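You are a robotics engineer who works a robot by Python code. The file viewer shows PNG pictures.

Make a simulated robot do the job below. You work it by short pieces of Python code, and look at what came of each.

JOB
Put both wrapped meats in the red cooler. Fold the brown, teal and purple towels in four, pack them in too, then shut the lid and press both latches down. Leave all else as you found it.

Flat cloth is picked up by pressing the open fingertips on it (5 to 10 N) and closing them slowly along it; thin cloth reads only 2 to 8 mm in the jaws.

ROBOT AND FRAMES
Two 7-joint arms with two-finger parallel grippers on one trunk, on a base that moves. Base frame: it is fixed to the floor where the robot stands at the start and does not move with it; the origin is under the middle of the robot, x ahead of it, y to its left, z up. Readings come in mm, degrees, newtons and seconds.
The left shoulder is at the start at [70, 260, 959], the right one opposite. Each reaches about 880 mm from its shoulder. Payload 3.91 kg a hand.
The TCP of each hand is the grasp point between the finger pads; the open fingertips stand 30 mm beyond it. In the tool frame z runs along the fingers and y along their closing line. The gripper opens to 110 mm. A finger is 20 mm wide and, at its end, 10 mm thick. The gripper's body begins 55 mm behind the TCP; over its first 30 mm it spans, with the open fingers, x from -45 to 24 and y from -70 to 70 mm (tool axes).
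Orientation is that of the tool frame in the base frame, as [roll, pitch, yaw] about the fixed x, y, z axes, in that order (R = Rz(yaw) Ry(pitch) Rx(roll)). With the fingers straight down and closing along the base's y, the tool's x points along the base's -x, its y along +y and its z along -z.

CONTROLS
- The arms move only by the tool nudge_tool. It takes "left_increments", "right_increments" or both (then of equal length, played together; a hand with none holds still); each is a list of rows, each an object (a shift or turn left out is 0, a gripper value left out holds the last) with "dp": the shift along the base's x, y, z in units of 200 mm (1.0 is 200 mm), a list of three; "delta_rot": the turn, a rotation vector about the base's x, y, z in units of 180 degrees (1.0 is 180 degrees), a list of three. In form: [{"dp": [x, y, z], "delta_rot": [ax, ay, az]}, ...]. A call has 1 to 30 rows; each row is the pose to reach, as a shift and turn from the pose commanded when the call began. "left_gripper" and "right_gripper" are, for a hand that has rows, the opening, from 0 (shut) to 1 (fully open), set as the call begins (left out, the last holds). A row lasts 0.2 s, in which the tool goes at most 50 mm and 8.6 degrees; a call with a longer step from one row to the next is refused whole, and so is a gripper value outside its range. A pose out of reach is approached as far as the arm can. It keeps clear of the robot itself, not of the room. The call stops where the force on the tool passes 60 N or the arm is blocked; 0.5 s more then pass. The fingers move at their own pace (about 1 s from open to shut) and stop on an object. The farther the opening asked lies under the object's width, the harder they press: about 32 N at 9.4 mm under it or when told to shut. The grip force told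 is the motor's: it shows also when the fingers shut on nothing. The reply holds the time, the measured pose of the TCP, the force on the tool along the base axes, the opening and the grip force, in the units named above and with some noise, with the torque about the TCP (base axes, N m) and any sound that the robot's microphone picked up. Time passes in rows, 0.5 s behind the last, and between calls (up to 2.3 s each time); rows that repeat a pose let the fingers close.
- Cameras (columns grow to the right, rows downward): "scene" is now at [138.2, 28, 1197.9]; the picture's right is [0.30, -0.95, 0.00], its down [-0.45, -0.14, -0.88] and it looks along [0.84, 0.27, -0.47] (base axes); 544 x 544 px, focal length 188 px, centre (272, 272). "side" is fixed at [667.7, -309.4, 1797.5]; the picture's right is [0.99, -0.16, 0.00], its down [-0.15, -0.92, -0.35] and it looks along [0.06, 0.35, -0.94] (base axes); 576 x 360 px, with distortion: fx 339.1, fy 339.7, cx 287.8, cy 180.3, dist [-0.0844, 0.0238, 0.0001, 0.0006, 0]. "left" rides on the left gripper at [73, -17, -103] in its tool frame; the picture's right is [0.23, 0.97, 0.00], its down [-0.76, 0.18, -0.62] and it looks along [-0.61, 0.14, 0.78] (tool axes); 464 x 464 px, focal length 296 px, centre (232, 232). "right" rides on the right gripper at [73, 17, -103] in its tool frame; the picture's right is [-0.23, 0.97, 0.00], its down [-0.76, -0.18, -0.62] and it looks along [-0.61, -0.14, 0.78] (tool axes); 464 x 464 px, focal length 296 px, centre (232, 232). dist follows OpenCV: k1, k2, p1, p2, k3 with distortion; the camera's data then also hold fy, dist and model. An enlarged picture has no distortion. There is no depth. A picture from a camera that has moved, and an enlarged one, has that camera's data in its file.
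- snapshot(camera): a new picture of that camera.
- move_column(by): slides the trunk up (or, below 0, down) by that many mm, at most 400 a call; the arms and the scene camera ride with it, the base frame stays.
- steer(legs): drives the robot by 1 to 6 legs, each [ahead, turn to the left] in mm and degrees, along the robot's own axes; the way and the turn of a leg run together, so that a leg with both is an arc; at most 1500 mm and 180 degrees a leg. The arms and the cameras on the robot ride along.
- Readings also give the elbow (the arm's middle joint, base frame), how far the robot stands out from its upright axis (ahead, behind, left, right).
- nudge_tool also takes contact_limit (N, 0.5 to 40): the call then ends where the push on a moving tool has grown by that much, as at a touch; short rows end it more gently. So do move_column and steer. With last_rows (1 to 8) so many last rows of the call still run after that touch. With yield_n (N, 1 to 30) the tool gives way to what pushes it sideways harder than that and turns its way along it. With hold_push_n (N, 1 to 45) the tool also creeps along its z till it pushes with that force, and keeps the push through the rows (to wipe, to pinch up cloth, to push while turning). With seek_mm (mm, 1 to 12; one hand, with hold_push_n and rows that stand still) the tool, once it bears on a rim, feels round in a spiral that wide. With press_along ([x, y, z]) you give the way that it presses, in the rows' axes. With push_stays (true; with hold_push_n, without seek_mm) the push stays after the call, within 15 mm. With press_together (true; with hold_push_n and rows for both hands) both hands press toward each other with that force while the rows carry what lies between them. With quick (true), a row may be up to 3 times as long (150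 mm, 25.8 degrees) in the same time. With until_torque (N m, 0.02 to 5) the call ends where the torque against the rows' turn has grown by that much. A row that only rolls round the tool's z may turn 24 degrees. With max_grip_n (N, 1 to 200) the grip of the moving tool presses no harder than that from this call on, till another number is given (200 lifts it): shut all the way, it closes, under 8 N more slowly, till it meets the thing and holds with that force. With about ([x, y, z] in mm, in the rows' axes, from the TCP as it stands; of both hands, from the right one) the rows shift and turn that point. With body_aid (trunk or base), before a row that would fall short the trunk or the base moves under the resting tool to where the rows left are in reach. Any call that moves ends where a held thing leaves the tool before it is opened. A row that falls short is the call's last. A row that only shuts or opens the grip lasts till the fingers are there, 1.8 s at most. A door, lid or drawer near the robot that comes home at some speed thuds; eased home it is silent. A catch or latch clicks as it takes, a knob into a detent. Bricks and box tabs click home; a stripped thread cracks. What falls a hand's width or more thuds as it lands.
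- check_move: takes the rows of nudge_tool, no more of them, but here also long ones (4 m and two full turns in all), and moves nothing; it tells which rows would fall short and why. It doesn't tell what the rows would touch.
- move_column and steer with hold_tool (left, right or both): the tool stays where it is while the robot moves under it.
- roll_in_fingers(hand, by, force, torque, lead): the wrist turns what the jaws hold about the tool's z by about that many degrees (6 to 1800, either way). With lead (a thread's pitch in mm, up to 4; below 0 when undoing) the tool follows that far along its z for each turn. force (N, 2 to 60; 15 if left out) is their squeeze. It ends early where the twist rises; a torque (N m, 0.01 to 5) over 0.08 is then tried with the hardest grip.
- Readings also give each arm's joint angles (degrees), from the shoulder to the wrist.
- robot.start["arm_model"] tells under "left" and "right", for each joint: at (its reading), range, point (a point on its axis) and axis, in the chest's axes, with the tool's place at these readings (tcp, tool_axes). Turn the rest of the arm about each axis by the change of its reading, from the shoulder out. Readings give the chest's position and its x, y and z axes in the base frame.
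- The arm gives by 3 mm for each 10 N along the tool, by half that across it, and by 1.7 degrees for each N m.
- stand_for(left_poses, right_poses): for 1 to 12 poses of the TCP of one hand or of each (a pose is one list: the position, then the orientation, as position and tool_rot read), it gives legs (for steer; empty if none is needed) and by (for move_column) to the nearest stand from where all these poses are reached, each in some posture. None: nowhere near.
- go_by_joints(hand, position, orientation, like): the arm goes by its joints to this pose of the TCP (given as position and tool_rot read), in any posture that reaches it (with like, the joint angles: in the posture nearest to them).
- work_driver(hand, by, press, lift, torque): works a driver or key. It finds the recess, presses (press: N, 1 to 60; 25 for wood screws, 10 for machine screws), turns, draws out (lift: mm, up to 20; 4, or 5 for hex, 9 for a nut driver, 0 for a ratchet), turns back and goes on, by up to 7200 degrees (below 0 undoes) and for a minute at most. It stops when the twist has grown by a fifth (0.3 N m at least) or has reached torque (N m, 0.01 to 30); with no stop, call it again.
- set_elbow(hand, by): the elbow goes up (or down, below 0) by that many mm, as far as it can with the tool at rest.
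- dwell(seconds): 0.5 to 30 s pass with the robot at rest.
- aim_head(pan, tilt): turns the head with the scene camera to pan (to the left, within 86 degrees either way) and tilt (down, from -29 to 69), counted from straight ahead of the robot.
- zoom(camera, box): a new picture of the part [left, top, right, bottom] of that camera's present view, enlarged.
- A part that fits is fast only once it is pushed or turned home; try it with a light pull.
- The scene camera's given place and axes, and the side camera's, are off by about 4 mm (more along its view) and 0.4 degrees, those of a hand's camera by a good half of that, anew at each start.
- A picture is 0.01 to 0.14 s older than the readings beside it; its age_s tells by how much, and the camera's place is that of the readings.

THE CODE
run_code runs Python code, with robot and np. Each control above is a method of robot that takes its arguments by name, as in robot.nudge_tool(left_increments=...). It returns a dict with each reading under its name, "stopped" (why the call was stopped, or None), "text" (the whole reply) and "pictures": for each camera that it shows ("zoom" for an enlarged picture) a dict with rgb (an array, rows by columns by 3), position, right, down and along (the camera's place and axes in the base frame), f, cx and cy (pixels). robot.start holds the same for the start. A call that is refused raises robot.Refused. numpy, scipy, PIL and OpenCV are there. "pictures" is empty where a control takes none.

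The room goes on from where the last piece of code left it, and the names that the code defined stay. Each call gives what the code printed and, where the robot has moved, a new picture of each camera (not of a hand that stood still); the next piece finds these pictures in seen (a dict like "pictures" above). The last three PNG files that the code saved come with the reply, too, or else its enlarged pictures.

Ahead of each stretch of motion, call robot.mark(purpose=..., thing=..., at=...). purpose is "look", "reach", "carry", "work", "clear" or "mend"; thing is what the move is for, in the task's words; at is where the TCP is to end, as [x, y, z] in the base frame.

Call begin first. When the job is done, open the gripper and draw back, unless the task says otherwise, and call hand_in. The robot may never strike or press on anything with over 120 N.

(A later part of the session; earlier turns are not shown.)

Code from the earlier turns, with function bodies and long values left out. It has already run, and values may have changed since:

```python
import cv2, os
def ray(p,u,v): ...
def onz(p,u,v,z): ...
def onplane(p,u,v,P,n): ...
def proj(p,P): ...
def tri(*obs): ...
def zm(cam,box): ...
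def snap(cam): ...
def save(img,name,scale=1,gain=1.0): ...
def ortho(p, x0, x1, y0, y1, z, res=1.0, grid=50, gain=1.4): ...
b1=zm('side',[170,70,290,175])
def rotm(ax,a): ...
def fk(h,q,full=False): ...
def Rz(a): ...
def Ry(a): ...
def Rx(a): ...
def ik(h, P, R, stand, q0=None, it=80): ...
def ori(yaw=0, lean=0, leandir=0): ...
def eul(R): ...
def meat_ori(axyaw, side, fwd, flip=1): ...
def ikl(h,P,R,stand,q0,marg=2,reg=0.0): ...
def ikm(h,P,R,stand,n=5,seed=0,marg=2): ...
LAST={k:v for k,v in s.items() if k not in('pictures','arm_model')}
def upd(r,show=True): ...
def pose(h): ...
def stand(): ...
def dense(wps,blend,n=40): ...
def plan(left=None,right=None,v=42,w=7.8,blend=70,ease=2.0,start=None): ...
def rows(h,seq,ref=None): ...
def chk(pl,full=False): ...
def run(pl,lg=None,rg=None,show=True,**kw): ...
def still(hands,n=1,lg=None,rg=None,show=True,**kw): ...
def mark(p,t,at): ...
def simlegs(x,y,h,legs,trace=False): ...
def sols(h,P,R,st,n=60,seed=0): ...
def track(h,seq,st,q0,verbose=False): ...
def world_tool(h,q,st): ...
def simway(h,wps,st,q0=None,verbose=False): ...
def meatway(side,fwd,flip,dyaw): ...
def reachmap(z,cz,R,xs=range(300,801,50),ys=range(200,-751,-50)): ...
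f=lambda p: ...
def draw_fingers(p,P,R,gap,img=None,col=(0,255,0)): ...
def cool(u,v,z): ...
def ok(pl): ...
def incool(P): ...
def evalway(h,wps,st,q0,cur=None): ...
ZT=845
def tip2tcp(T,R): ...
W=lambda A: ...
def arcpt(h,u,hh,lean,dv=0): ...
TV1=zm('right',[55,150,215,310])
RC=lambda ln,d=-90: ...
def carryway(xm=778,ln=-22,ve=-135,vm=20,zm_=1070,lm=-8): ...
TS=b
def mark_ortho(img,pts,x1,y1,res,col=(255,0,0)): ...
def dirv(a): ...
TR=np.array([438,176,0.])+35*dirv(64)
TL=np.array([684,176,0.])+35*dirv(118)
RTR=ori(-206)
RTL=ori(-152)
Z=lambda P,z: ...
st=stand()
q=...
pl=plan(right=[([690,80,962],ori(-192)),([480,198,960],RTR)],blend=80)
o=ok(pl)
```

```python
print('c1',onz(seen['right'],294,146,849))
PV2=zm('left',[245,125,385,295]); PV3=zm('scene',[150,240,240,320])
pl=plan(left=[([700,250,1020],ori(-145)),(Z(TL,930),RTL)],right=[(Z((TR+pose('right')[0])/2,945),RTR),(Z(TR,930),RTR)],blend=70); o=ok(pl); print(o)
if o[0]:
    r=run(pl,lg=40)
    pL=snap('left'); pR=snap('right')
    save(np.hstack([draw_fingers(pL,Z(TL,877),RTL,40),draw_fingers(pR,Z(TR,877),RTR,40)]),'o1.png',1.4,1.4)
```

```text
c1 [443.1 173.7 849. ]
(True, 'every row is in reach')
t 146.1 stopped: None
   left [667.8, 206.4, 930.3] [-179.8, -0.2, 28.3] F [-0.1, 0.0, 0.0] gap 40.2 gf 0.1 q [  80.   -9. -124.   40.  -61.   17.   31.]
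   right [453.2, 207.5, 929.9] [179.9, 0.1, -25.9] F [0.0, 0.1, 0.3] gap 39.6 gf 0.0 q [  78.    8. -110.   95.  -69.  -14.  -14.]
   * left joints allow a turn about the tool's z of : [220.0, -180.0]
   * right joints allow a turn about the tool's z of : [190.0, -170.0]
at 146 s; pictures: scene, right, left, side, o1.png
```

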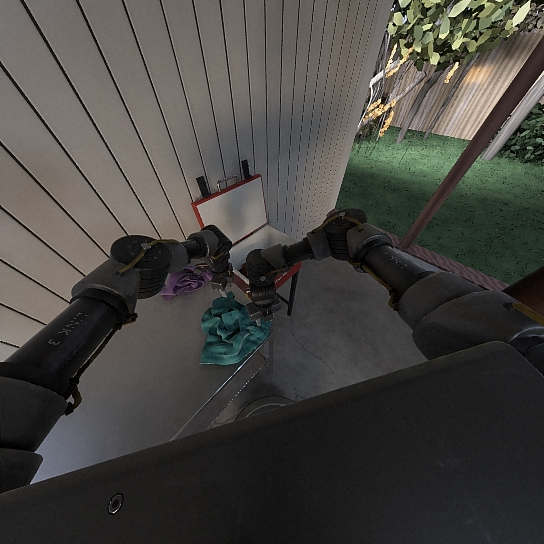

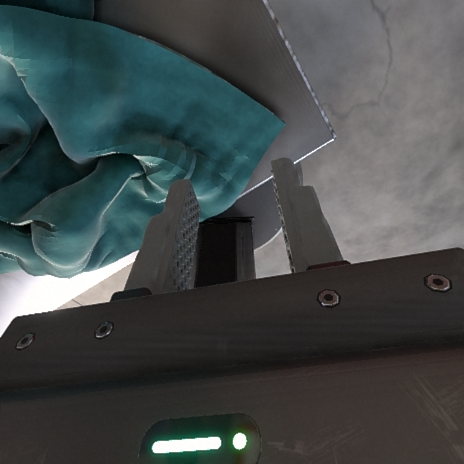

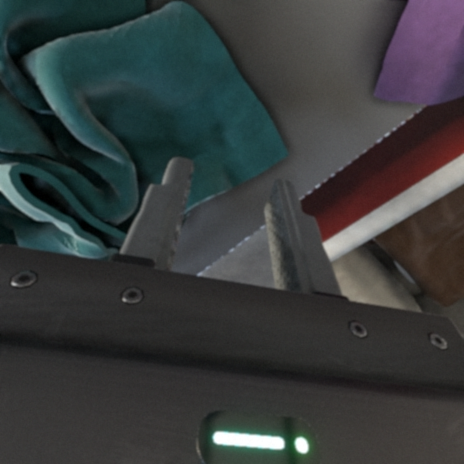

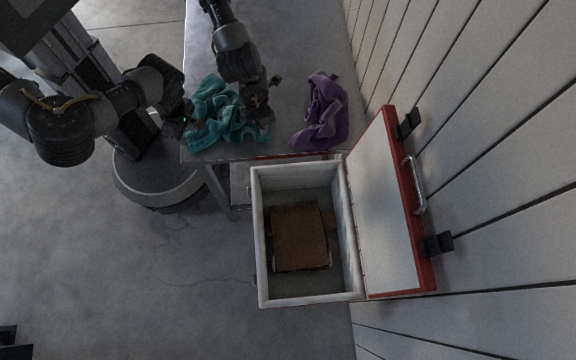

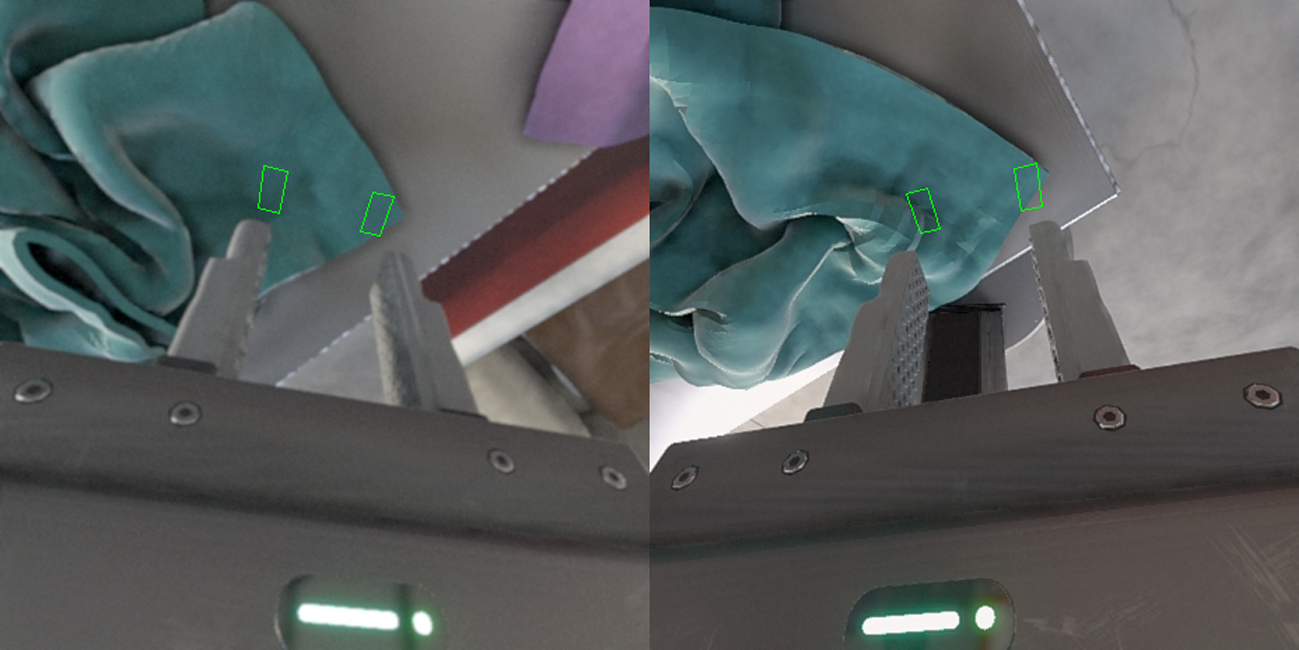

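```python
TR=np.array([457,206,0.]); TL=np.array([668,206,0.])
r=run(plan(left=[(Z(TL,879),RTL)],right=[(Z(TR,880),RTR)],v=22),show=False); print(r['left_wrist_force'],r['right_wrist_force'])
mark('work','teal towel',Z(TR,875))
r=still(['left','right'],6,hold_push_n=7.5)
if min(r['right_wrist_force'][2],r['left_wrist_force'][2])<5: r=still(['left','right'],3,hold_push_n=7.5)
if max(r['right_position'][2],r['left_position'][2])<877:
    r=still(['left','right'],5,lg=0,rg=0,hold_push_n=7,max_grip_n=30)
```

```text
[-0.3, 0.1, 0.1] [-0.1, 0.2, 0.4]
t 149.1 stopped: None
   left [667.6, 206.1, 874.2] [179.7, 0.2, 27.8] F [-0.2, 0.2, 6.0] gap 40.2 gf 0.1 q [  71.  -16. -137.   21.  -54.   28.   28.]
   right [456.5, 206.1, 874.2] [179.9, 0.0, -25.9] F [0.4, -1.3, 7.6] gap 39.6 gf 0.1 q [  72.    7. -113.   86.  -64.  -16.  -21.]
   * left_mean force : [-0.24, -0.15, 3.65]
   * right_mean force : [0.1, -0.42, 3.3]
   * left joints allow a turn about the tool's z of : [210.0, -140.0]
   * right joints allow a turn about the tool's z of : [200.0, -170.0]
t 155.1 stopped: None
   left [667.6, 206.5, 874.1] [179.6, -0.1, 27.8] F [-0.7, 0.9, 6.9] gap 5.0 gf 21.3 q [  71.  -16. -136.   22.  -54.   27.   28.]
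   right [456.8, 206.7, 874.6] [-179.9, -0.5, -25.9] F [0.2, -1.2, 7.2] gap 1.6 gf 2.8 q [  72.    7. -113.   86.  -64.  -17.  -21.]
   * left_mean force : [-0.78, 1.02, 6.98]
   * right_mean force : [0.27, -1.11, 7.27]
   * left joints allow a turn about the tool's z of : [210.0, -150.0]
   * right joints allow a turn about the tool's z of : [200.0, -170.0]
at 155 s; pictures: scene, right, left, side
```

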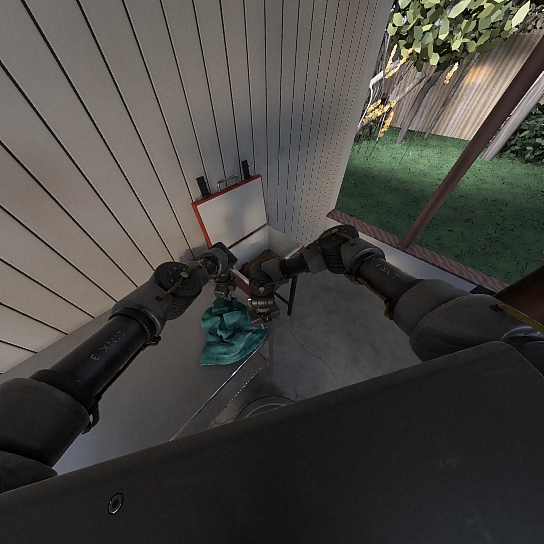

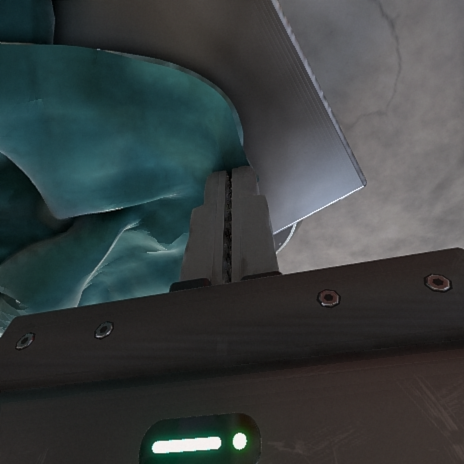

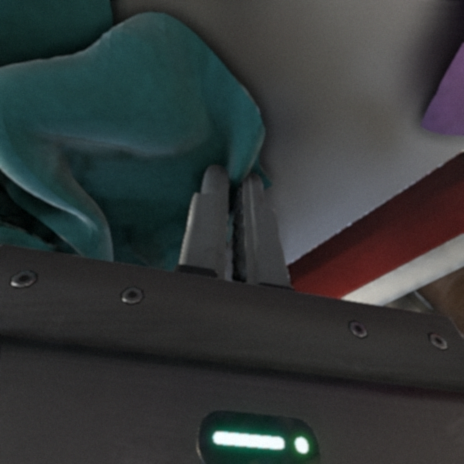

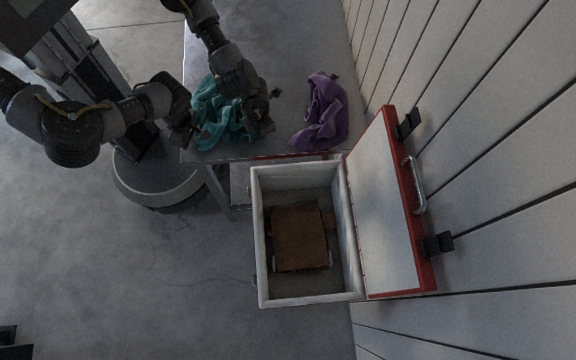

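```python
a=zm('right',[170,110,300,240]); save(a,'o1.png',1.8,1.6); b=zm('side',[175,105,235,165]); save(b,'o2.png',1.6,1.6); c=zm('scene',[235,295,295,355]); save(c,'o3.png',1.4,1.6)
```

```text
at 155 s; pictures: o1.png, o2.png, o3.png
```

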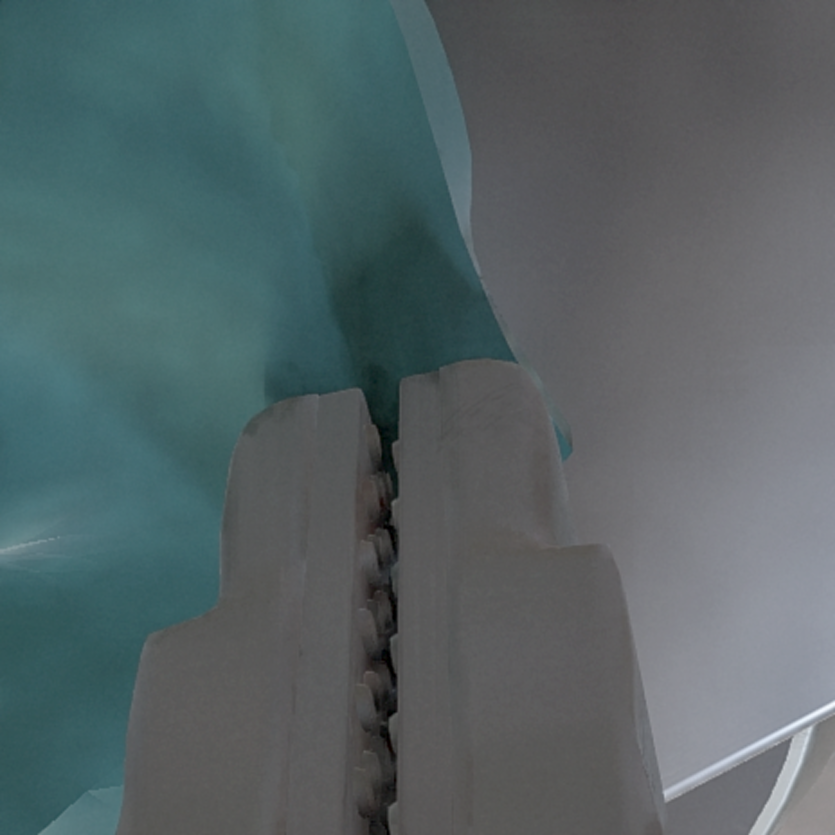

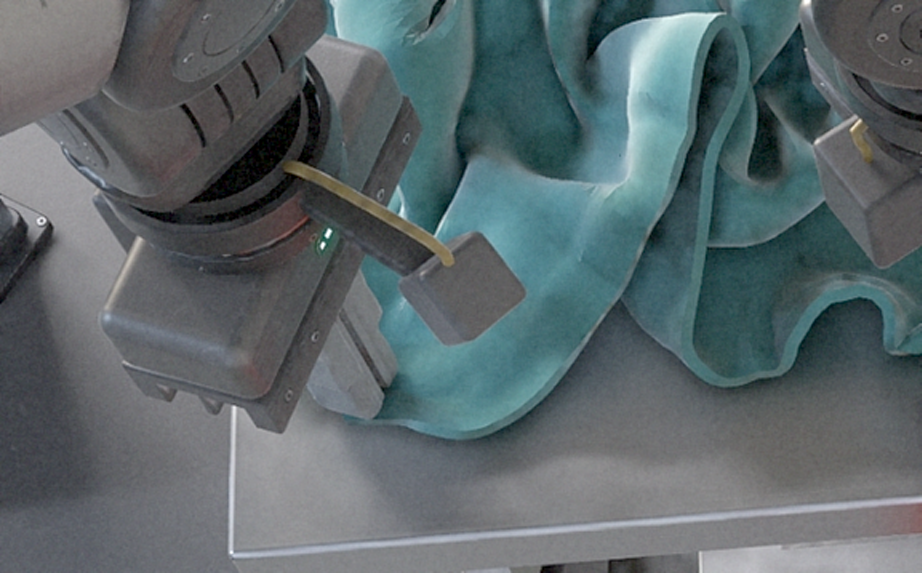

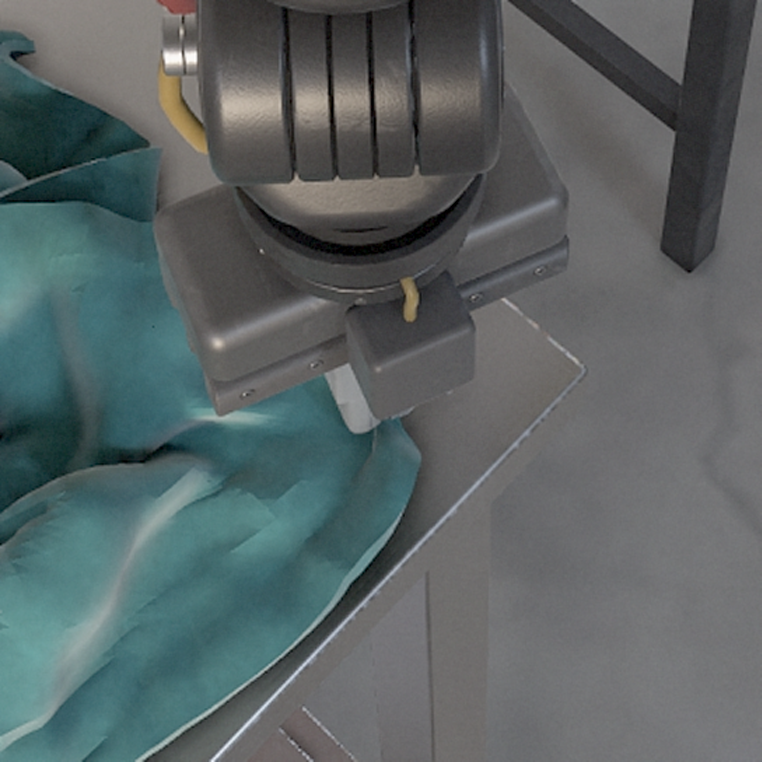

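```python
r=still(['left','right'],2,lg=0,rg=0,max_grip_n=200)
a=zm('right',[170,110,300,240]); save(a,'o1.png',1.5,1.6)
```

```text
t 155.6 stopped: None
   left [667.6, 206.5, 874.1] [179.6, -0.1, 27.8] F [-0.8, 1.0, 7.1] gap 5.0 gf 21.7 q [  71.  -16. -136.   22.  -54.   27.   28.]
   right [456.8, 206.7, 874.6] [-179.9, -0.5, -25.9] F [0.3, -1.1, 7.3] gap 1.6 gf 2.7 q [  72.    7. -113.   86.  -64.  -17.  -21.]
   * left_mean force : [-0.78, 1.03, 6.97]
   * right_mean force : [0.27, -1.11, 7.26]
   * left joints allow a turn about the tool's z of : [210.0, -150.0]
   * right joints allow a turn about the tool's z of : [200.0, -170.0]
at 156 s; pictures: scene, side, o1.png
```

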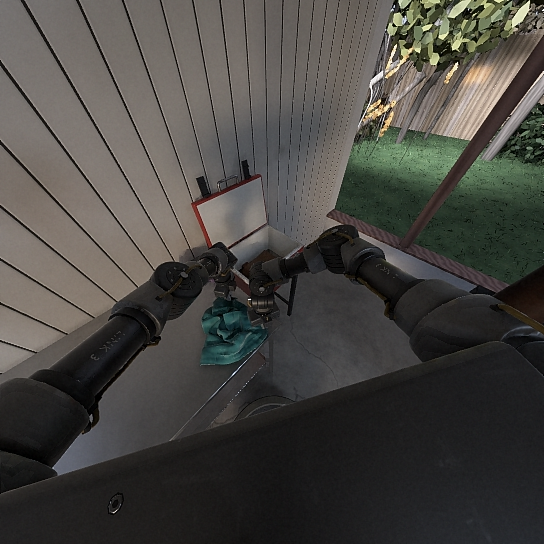

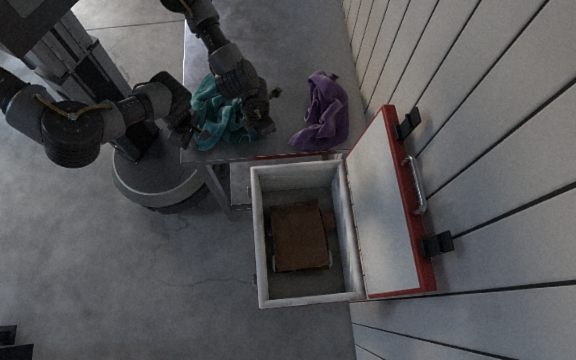

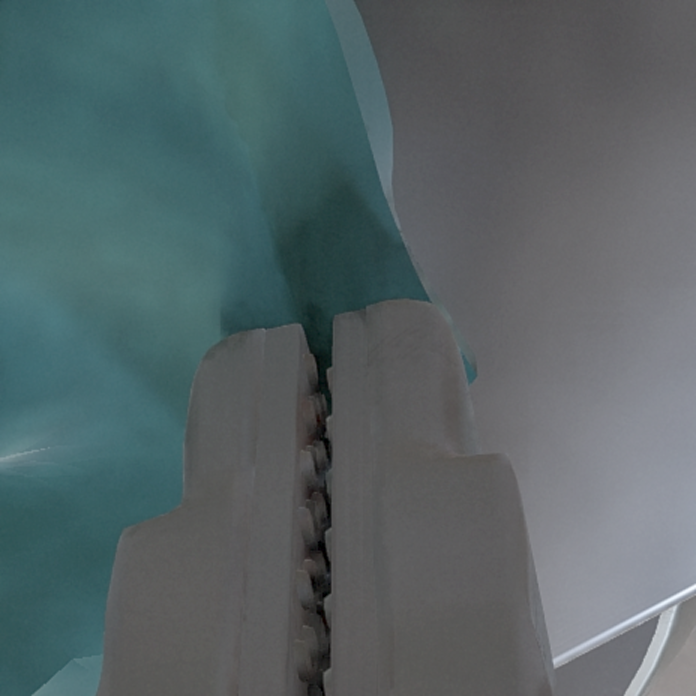

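```python
mark('work','teal towel',Z(TR,915))
r=run(plan(left=[(Z(TL,915),RTL)],right=[(Z(TR,915),RTR)],v=18))
a=zm('right',[130,60,340,270]); save(a,'o1.png',1.7,1.6); b=zm('side',[175,85,285,170]); save(b,'o2.png',1.6,1.6)
```

```text
t 156.6 stopped: stopped in row 4 (right hand): the held thing left the tool; the commanded pose is now the measured one
   left [668.4, 205.5, 903.0] [-179.9, 0.1, 27.8] F [-0.3, 0.2, 0.2] gap 5.0 gf 20.6 q [  76.  -12. -127.   31.  -59.   20.   27.]
   right [457.2, 205.3, 902.9] [179.9, 0.2, -26.5] F [0.0, 0.0, 0.0] gap 0.6 gf 0.0 q [  74.    8. -111.   90.  -67.  -15.  -18.]
   * left joints allow a turn about the tool's z of : [220.0, -160.0]
   * right joints allow a turn about the tool's z of : [190.0, -170.0]
   * stopped in row 4 (right hand) : the held thing left the tool; the commanded pose is now the measured one
at 157 s; pictures: scene, right, left, side, o1.png, o2.png
```

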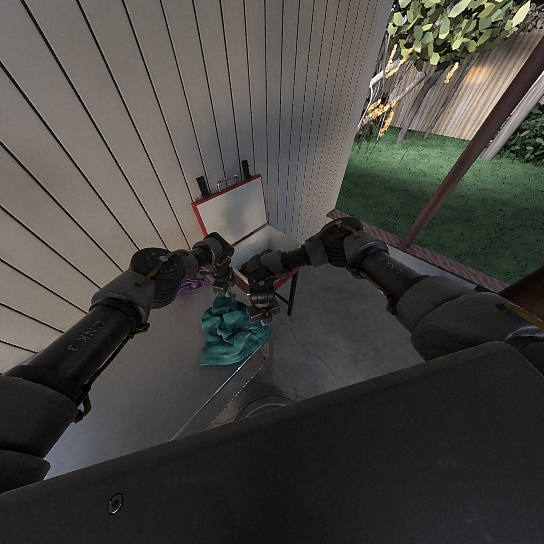

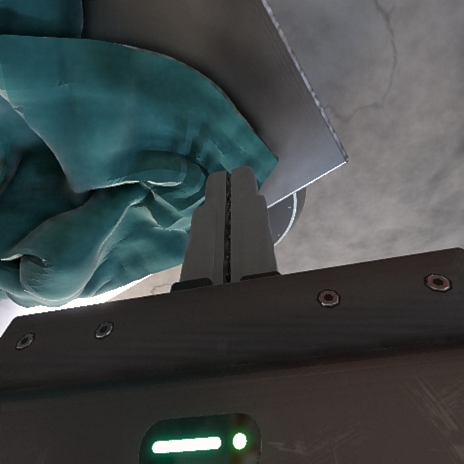

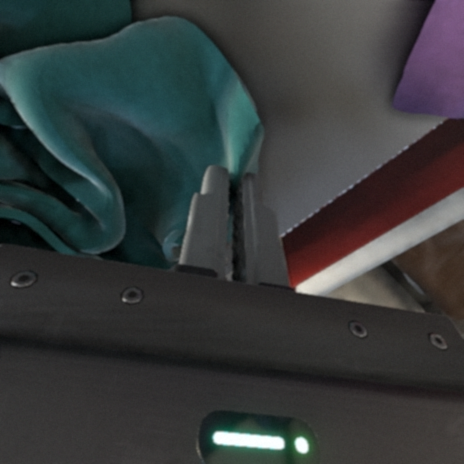

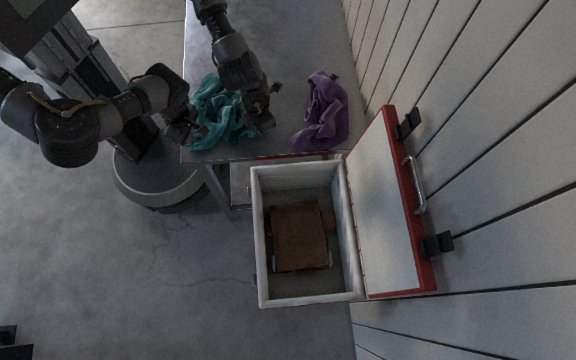

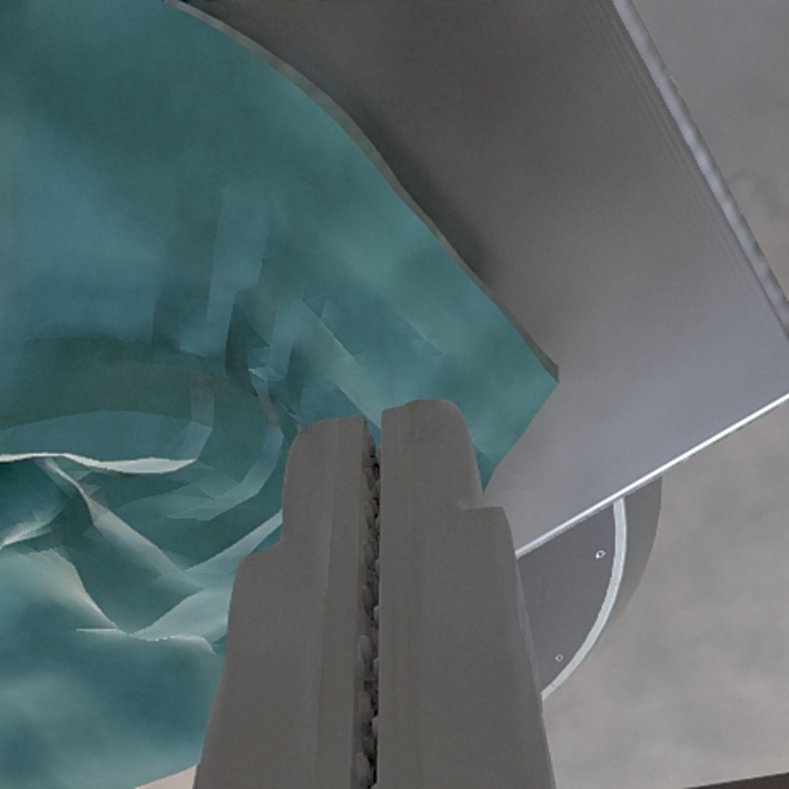

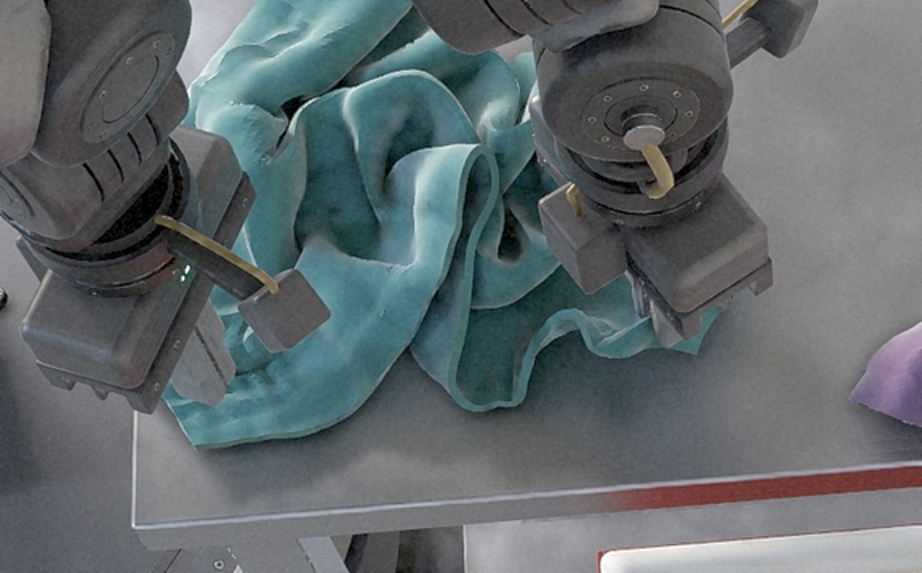

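```python
c1=onz(a,557/1.7,379/1.7,849); e1=onz(a,400/1.7,190/1.7,853); e2=onz(a,488/1.7,480/1.7,849)
print(c1,e1,e2,np.degrees(np.arctan2(*(e1-c1)[1::-1])),np.degrees(np.arctan2(*(e2-c1)[1::-1])))
cd=36; RTR=ori(cd-270); TR=Z(c1,0)+dirv(62)*17+dirv(cd)*32; print(TR)
save(draw_fingers(a,Z(TR,879),RTR,54),'o1.png',1.7,1.6)
```

```text
[441.  184.6 849. ] [478.7 184.8 853. ] [433.5 203.  849. ] 0.3172505828220585 112.15119204898528
[474.9 218.4   0. ]
at 157 s; pictures: o1.png
```

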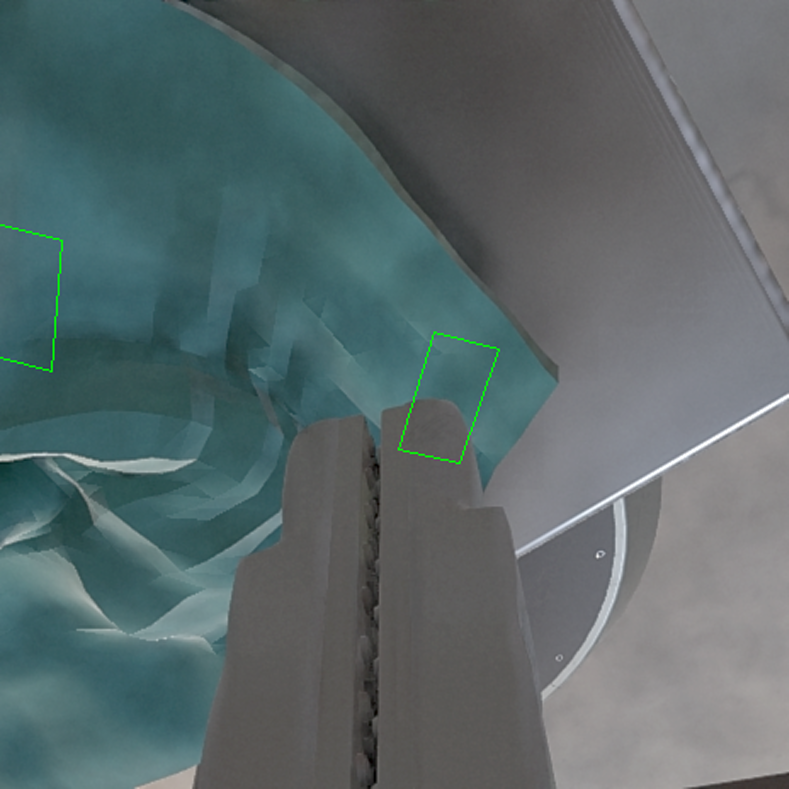

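```python
cd=27; RTR=ori(cd-270); TR=Z(c1,0)+dirv(55)*16+dirv(cd)*32; print(TR)
pl=plan(right=[(Z(TR,906),RTR),(Z(TR,879),RTR)],v=16,blend=10); print(ok(pl))
mark('mend','teal towel',Z(TR,875))
r=run(pl,rg=54,show=False)
r=still(['right'],6,hold_push_n=7.5)
if r['right_wrist_force'][2]<5: r=still(['right'],3,hold_push_n=7.5)
a0=snap('right')
if r['right_position'][2]<877:
    r=still(['right'],5,rg=0,hold_push_n=7,max_grip_n=30)
a=zm('right',[130,60,340,270]); save(np.hstack([a0['rgb'],a['rgb']]),'o1.png',1.3,1.6); b=zm('side',[175,85,285,170]); save(b,'o2.png',1.6,1.6)
```

```text
[478.7 212.2   0. ]
(True, 'every row is in reach')
t 160.2 stopped: None
   left [668.2, 205.6, 902.6] [-179.9, 0.1, 27.8] F [0.0, 0.1, -0.1] gap 5.0 gf 21.2 q [  76.  -12. -127.   31.  -59.   20.   27.]
   right [479.0, 212.3, 874.3] [179.9, 0.0, -62.9] F [-0.4, -0.2, 7.5] gap 54.4 gf 0.0 q [  68.    5. -106.   79.  -69.  -18.   11.]
   * left_mean force : [-0.12, 0.17, -0.08]
   * right_mean force : [-0.23, -0.1, 4.58]
   * right joints allow a turn about the tool's z of : [170.0, -200.0]
t 163.2 stopped: None
   left [668.4, 205.8, 902.9] [-180.0, 0.1, 27.8] F [-0.2, 0.3, -0.2] gap 5.0 gf 21.1 q [  76.  -12. -127.   31.  -59.   20.   27.]
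   right [479.3, 212.2, 874.3] [-179.9, 0.1, -62.7] F [1.2, 0.6, 7.3] gap 4.8 gf 31.9 q [  68.    5. -106.   79.  -69.  -18.   10.]
   * left_mean force : [-0.1, 0.2, -0.07]
   * right_mean force : [1.0, 0.44, 7.27]
   * right joints allow a turn about the tool's z of : [170.0, -200.0]
at 163 s; pictures: scene, right, side, o1.png, o2.png
```

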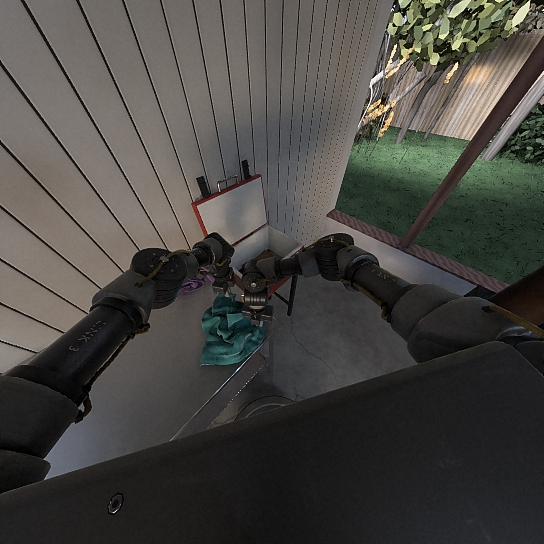

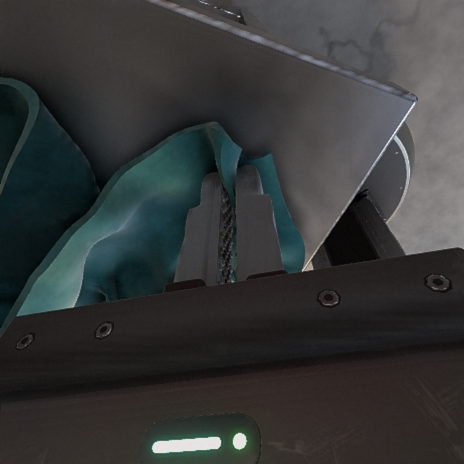

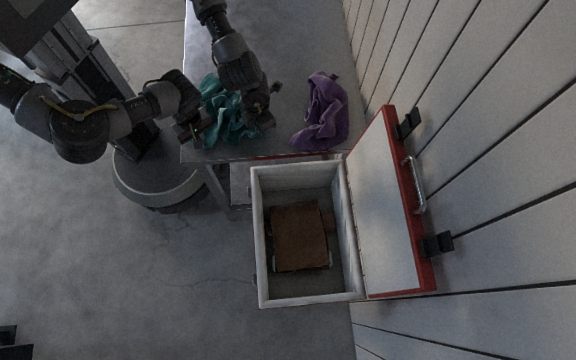

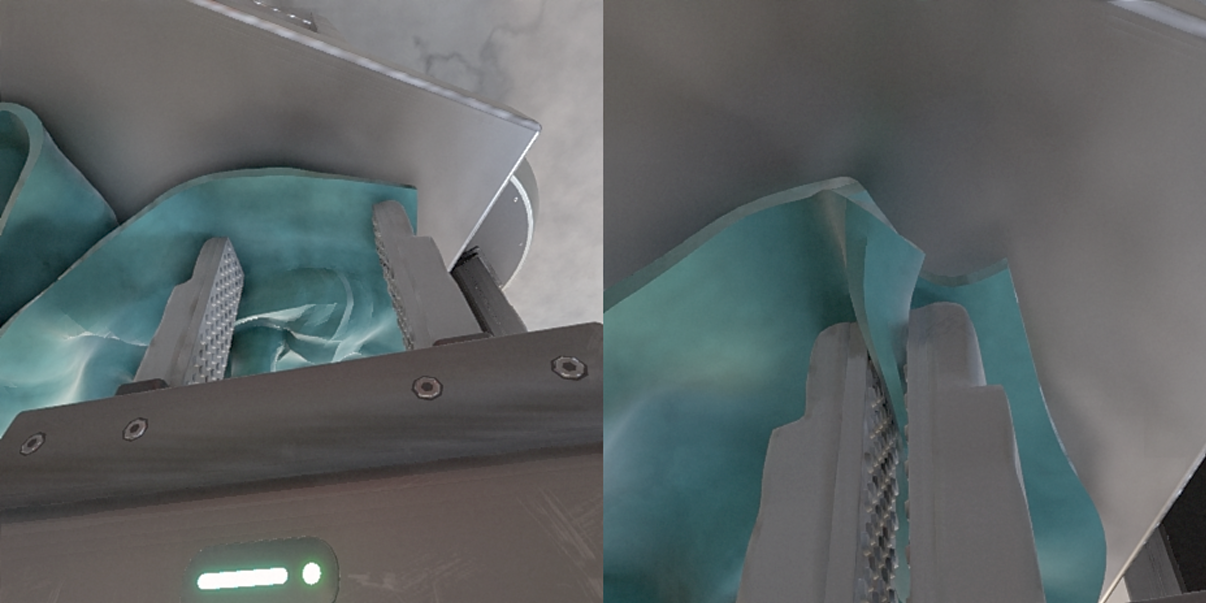

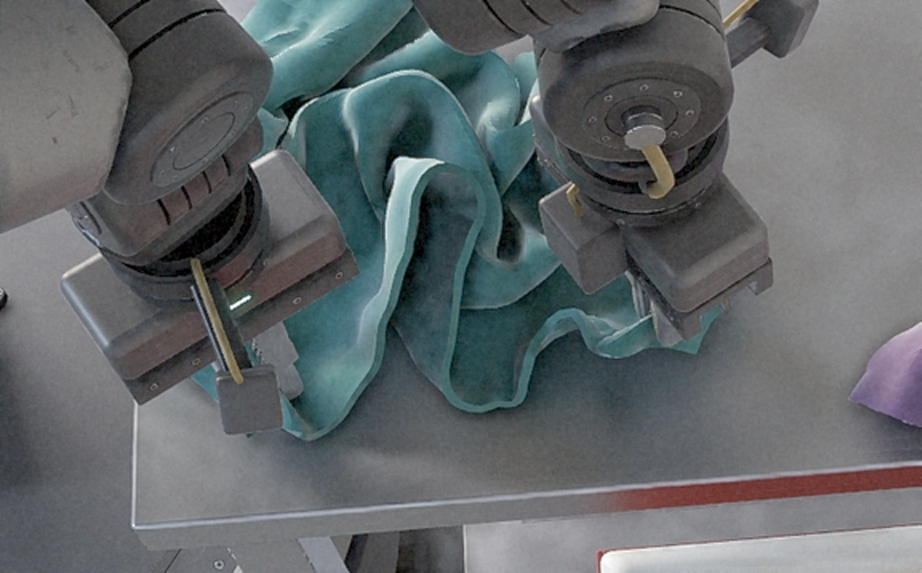

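```python
def rf(x,y,z,st=None):
    st=st or stand(); return Rz(st[2])@np.array([x,y,0.])+[st[0],st[1],z]
hd=stand()[2]
pl=plan(left=[([672,250,1050],ori(-125)),(rf(515,200,1230),ori(hd-40))],right=[([462,175,1050],ori(-222)),(rf(505,-200,1230),ori(hd-161))],v=34,blend=90); o=ok(pl); print(o)
if o[0]:
    mark('work','teal towel',rf(505,-200,1230)); r=run(pl,max_grip_n=200)
    a=zm('side',[130,0,330,200]); save(a,'o1.png',1.7,1.4); b=zm('scene',[110,190,380,430]); save(b,'o2.png',1.6,1.4)
```

```text
(True, 'every row is in reach')
t 166.9 stopped: None
   left [672.1, 381.9, 1230.2] [180.0, -0.1, 103.8] F [-1.0, -1.8, -0.2] gap 4.8 gf 21.2 q [ 122.   25. -118.  106.  -69.   24.  128.]
   right [427.7, 66.1, 1227.6] [-179.8, -0.2, -17.6] F [1.1, 1.7, -0.1] gap 4.8 gf 31.9 q [ 121.   26. -115.  108.  -71.   23.  -29.]
   * left joints allow a turn about the tool's z of : [300.0, -40.0]
   * right joints allow a turn about the tool's z of : [200.0, -150.0]
at 167 s; pictures: scene, right, left, side, o1.png, o2.png
```

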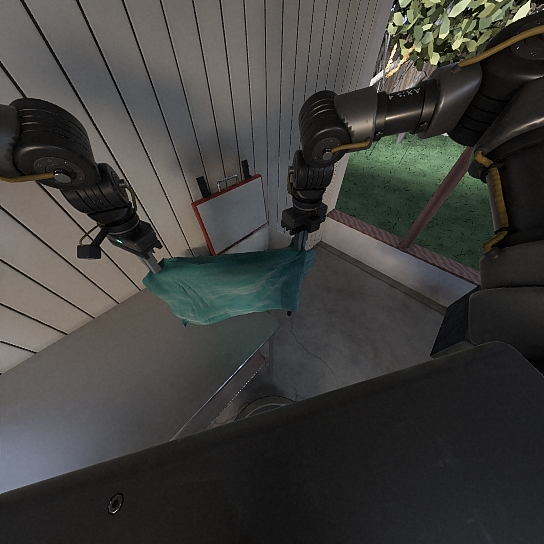

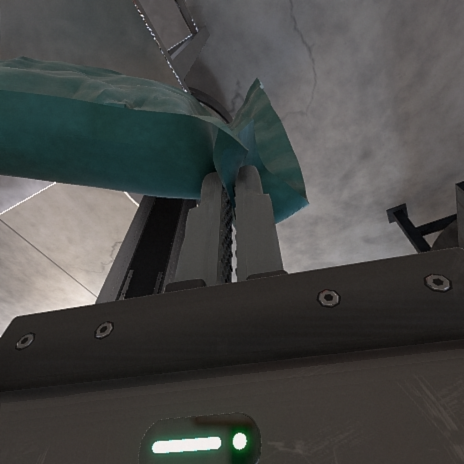

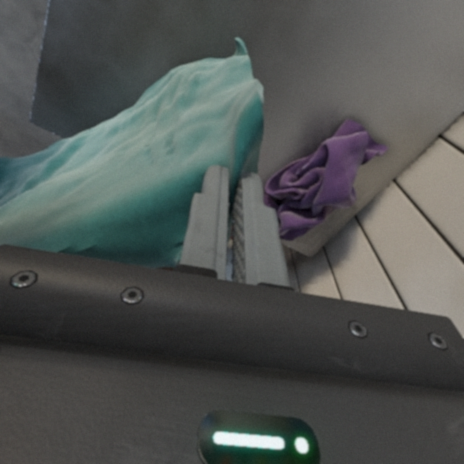

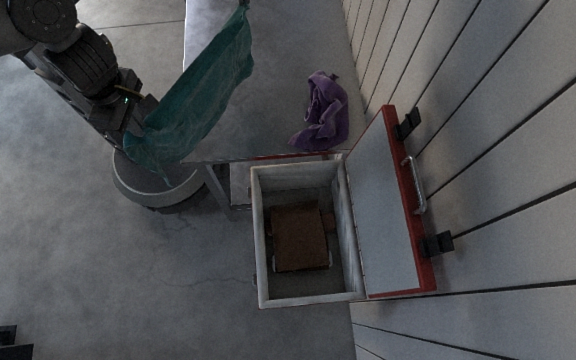

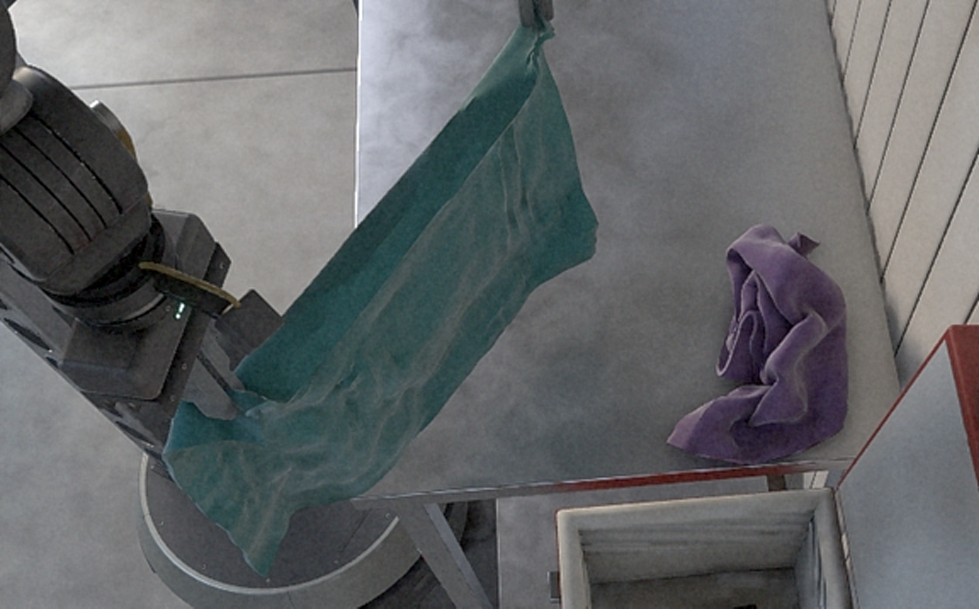

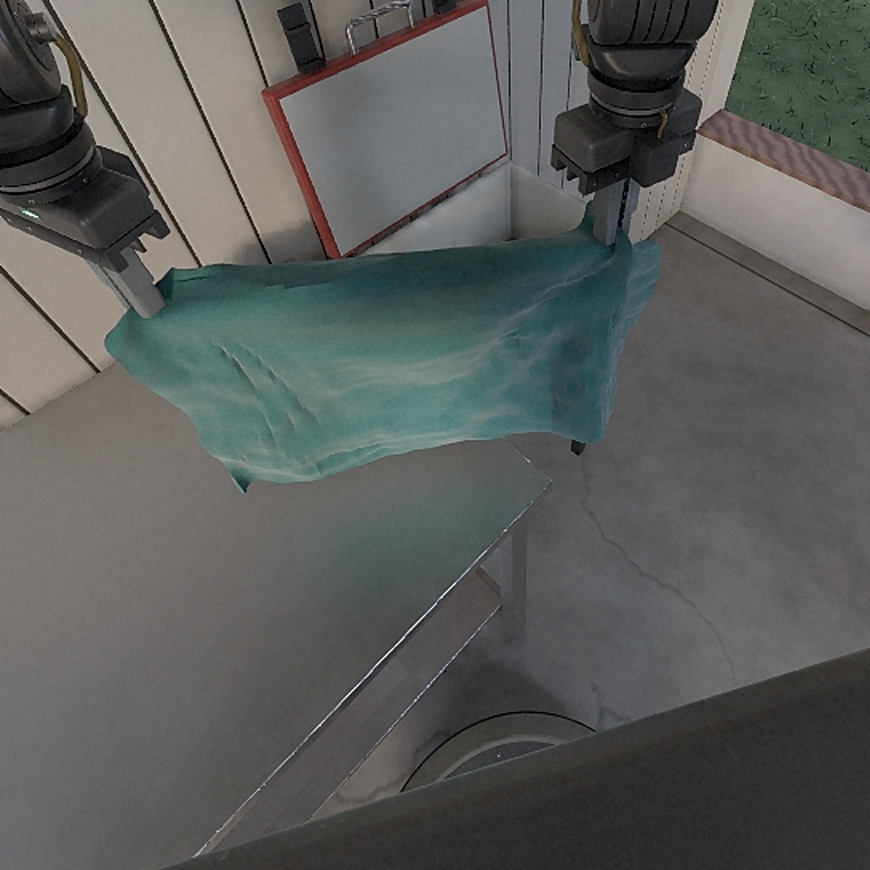

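```python
BL=tri((b,245/1.6,492/1.6),(seen['left'],238,38)); BR=tri((b,603/1.6,441/1.6),(a,265/1.7,573/1.7)); print(BL,BR,np.linalg.norm(BL[0]-BR[0]))
if min(BL[0][2],BR[0][2])>865:
    mark('carry','teal towel',rf(505,-200,1230,(139,526,25,0)))
    r=upd(robot.steer(legs=[[0,61]])); print(stand())
    a=zm('side',[130,0,330,120]); save(a,'o1.png',1.7,1.4); b=zm('scene',[110,190,380,430]); save(b,'o2.png',1.6,1.4)
```

```text
(array([661.7, 416.7, 910.1]), [1.7, 1.7]) (array([360.3,  76.2, 900.6]), [25.9, 25.9]) 454.84416874822557
t 171.1 stopped: None
   left [520.5, 924.9, 1229.4] [-179.7, 0.0, 165.1] F [0.6, -2.0, -0.3] gap 4.8 gf 21.4 q [ 122.   25. -118.  106.  -69.   24.  128.]
   right [678.8, 557.6, 1227.3] [-180.0, 0.0, 43.8] F [-1.0, 2.0, 0.0] gap 4.8 gf 32.2 q [ 121.   26. -115.  108.  -71.   23.  -29.]
(139.5, 522.7, 24.8, 1375.3)
at 172 s; pictures: scene, right, left, side, o1.png, o2.png
```

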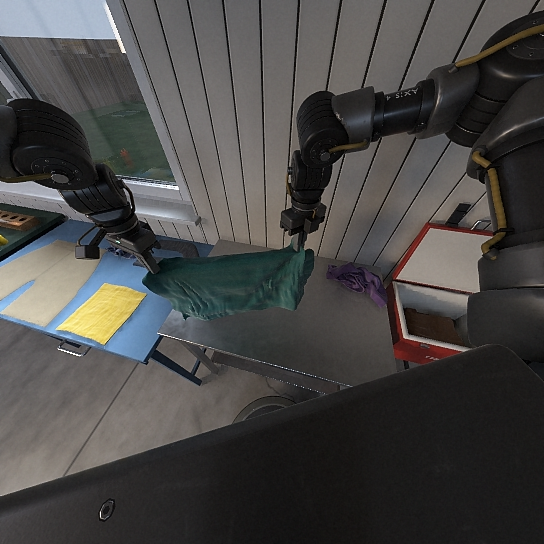

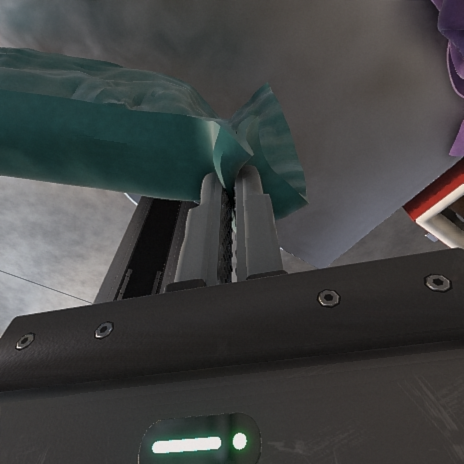

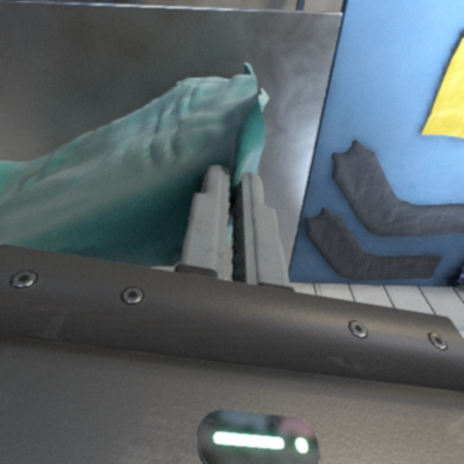

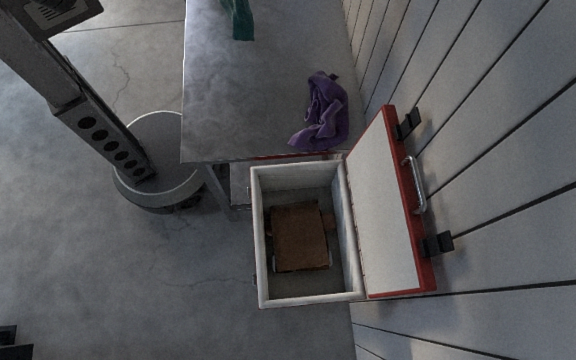

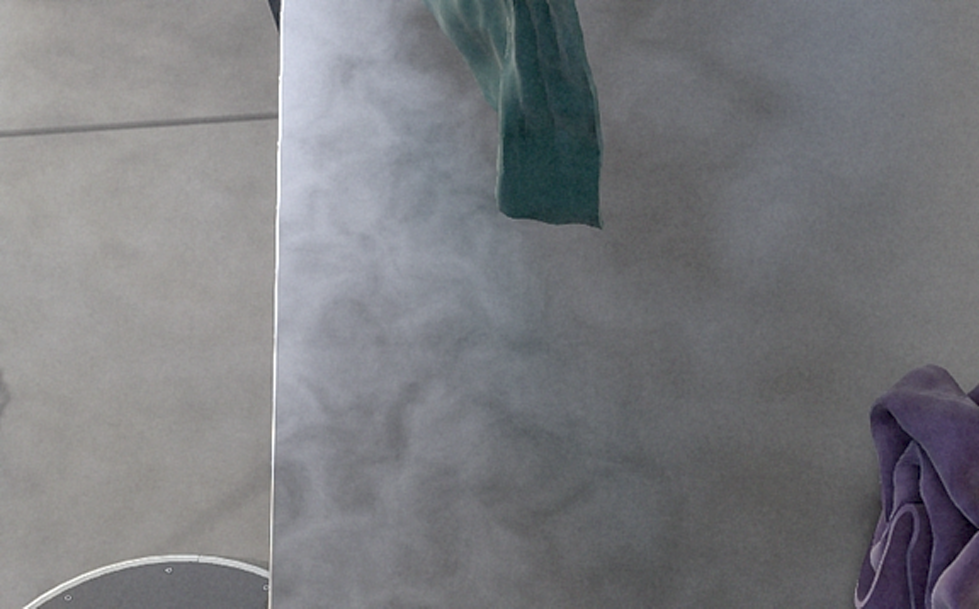

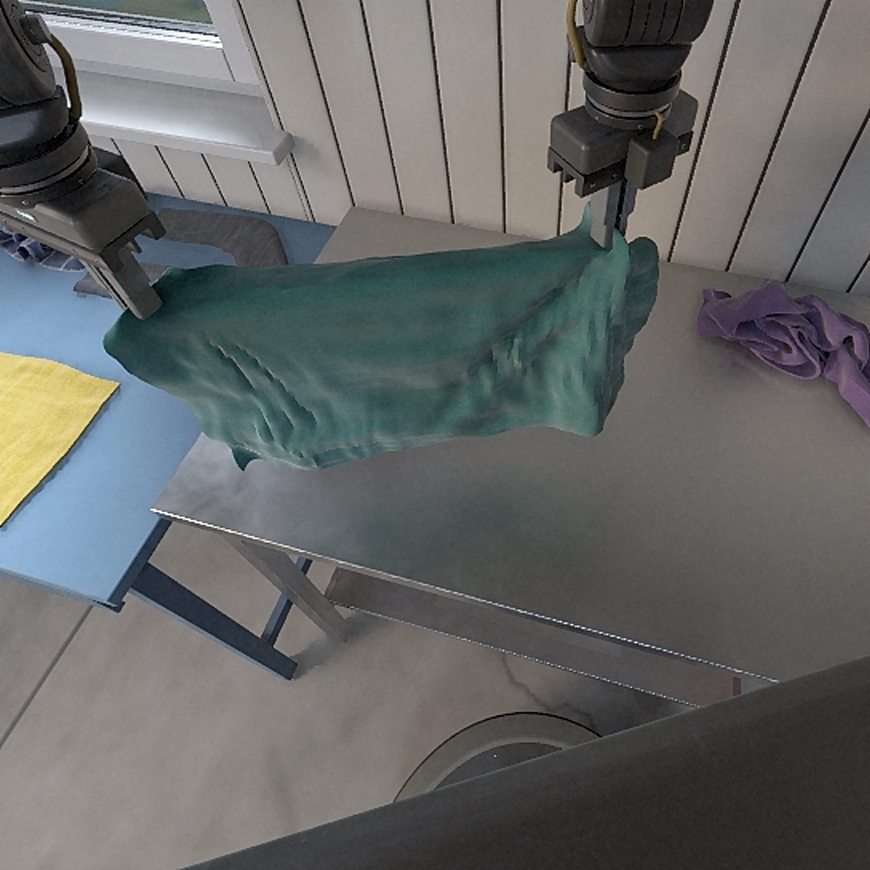

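```python
class Fr:
    def __init__(s,C,yaw,half,yl,yr): s.C=np.array(C,float); s.yaw=yaw; s.half=half; s.y={'left':yl,'right':yr}; s.U=dirv(yaw); s.V=dirv(yaw+90)
    def pt(s,h,u,hh,lean=0,dv=0,dyaw=0):
        R=ori(s.yaw+90+s.y[h]+dyaw,lean,s.yaw); T=s.C+u*s.U+(s.half+dv)*s.V*(1 if h=='left' else -1); T[2]=ZT+hh; return (tip2tcp(T,R),R)
    def W(s,A): return {h:[s.pt(h,*a) for a in A] for h in ('left','right')}
    def uv(s,P): d=np.array([P[0],P[1],0.])-s.C; return np.array([d@s.U,d@s.V])
    def view(s,p,u0=-150,u1=200,v0=-320,v1=320,z=None,res=0.7,gain=1.4):
        z=z or ZT+4; us=np.arange(u1,u0,-res); vs=np.arange(v1,v0,-res); UU,VV=np.meshgrid(us,vs,indexing='ij')
        P=s.C+UU[...,None]*s.U+VV[...,None]*s.V; P[...,2]=z
        uv=proj(p,P.reshape(-1,3)).reshape(UU.shape+(2,)).astype(np.float32)
        a=cv2.remap(p['rgb'],uv[...,0]-0.5,uv[...,1]-0.5,cv2.INTER_CUBIC); a=(255*(np.clip(a/255.,0,1)**(1/gain))).astype(np.uint8).copy(); b=a.copy()
        for u in range(-500,501,50): cv2.line(b,(0,int((u1-u)/res)),(b.shape[1],int((u1-u)/res)),(255,255,0),1); cv2.line(b,(int((v1-u)/res),0),(int((v1-u)/res),b.shape[0]),(255,255,0),1)
        a=cv2.addWeighted(a,0.8,b,0.2,0)
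        for u in range(-500,501,50): cv2.putText(a,str(u),(2,int((u1-u)/res)-2),0,0.38,(255,255,0),1); cv2.putText(a,str(u),(int((v1-u)/res)+2,11),0,0.38,(255,255,0),1)
        return a
print(np.linalg.norm(pose('left')[0]-pose('right')[0]))
F=Fr([632,715,0],14,200,-130,-251)
B1=[(150,335,10)]; B2=[(125,298,9),(75,264,7),(-25,185,3),(-112,125,0)]; B3=[(-50,122,8),(10,95,16),(48,58,22),(55,10,5)]
print(ok(plan(**F.W(B1+B2+B3),v=28,blend=[20,20,30,30,0,25,25,15])))
pl=plan(**F.W(B1+B2),v=[30,20,24,24,24],blend=[25,20,30,30]); o=ok(pl)
if o[0]:
    mark('work','teal towel',F.pt('right',*B2[-1])[0]); r=run(pl)
    a=zm('side',[170,0,330,100]); save(a,'o1.png',1.7,1.4); b=zm('scene',[120,220,360,420]); save(b,'o2.png',1.6,1.4); save(F.view(b),'o3.png')
```

```text
399.9657360324756
(True, 'every row is in reach')
t 178.5 stopped: None
   left [475.1, 880.7, 1000.0] [179.9, 0.0, 153.9] F [0.8, -2.0, -0.1] gap 4.8 gf 21.3 q [  95.   22. -124.  111.  -59.   -6.  125.]
   right [571.6, 492.9, 999.6] [-179.9, -0.1, 33.4] F [-0.4, 1.8, 0.2] gap 4.8 gf 31.8 q [  94.   28. -124.  127.  -61.  -16.   -4.]
   * left joints allow a turn about the tool's z of : [300.0, -50.0]
   * right joints allow a turn about the tool's z of : [170.0, -170.0]
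at 179 s; pictures: scene, right, left, side, o1.png, o2.png, o3.png
```

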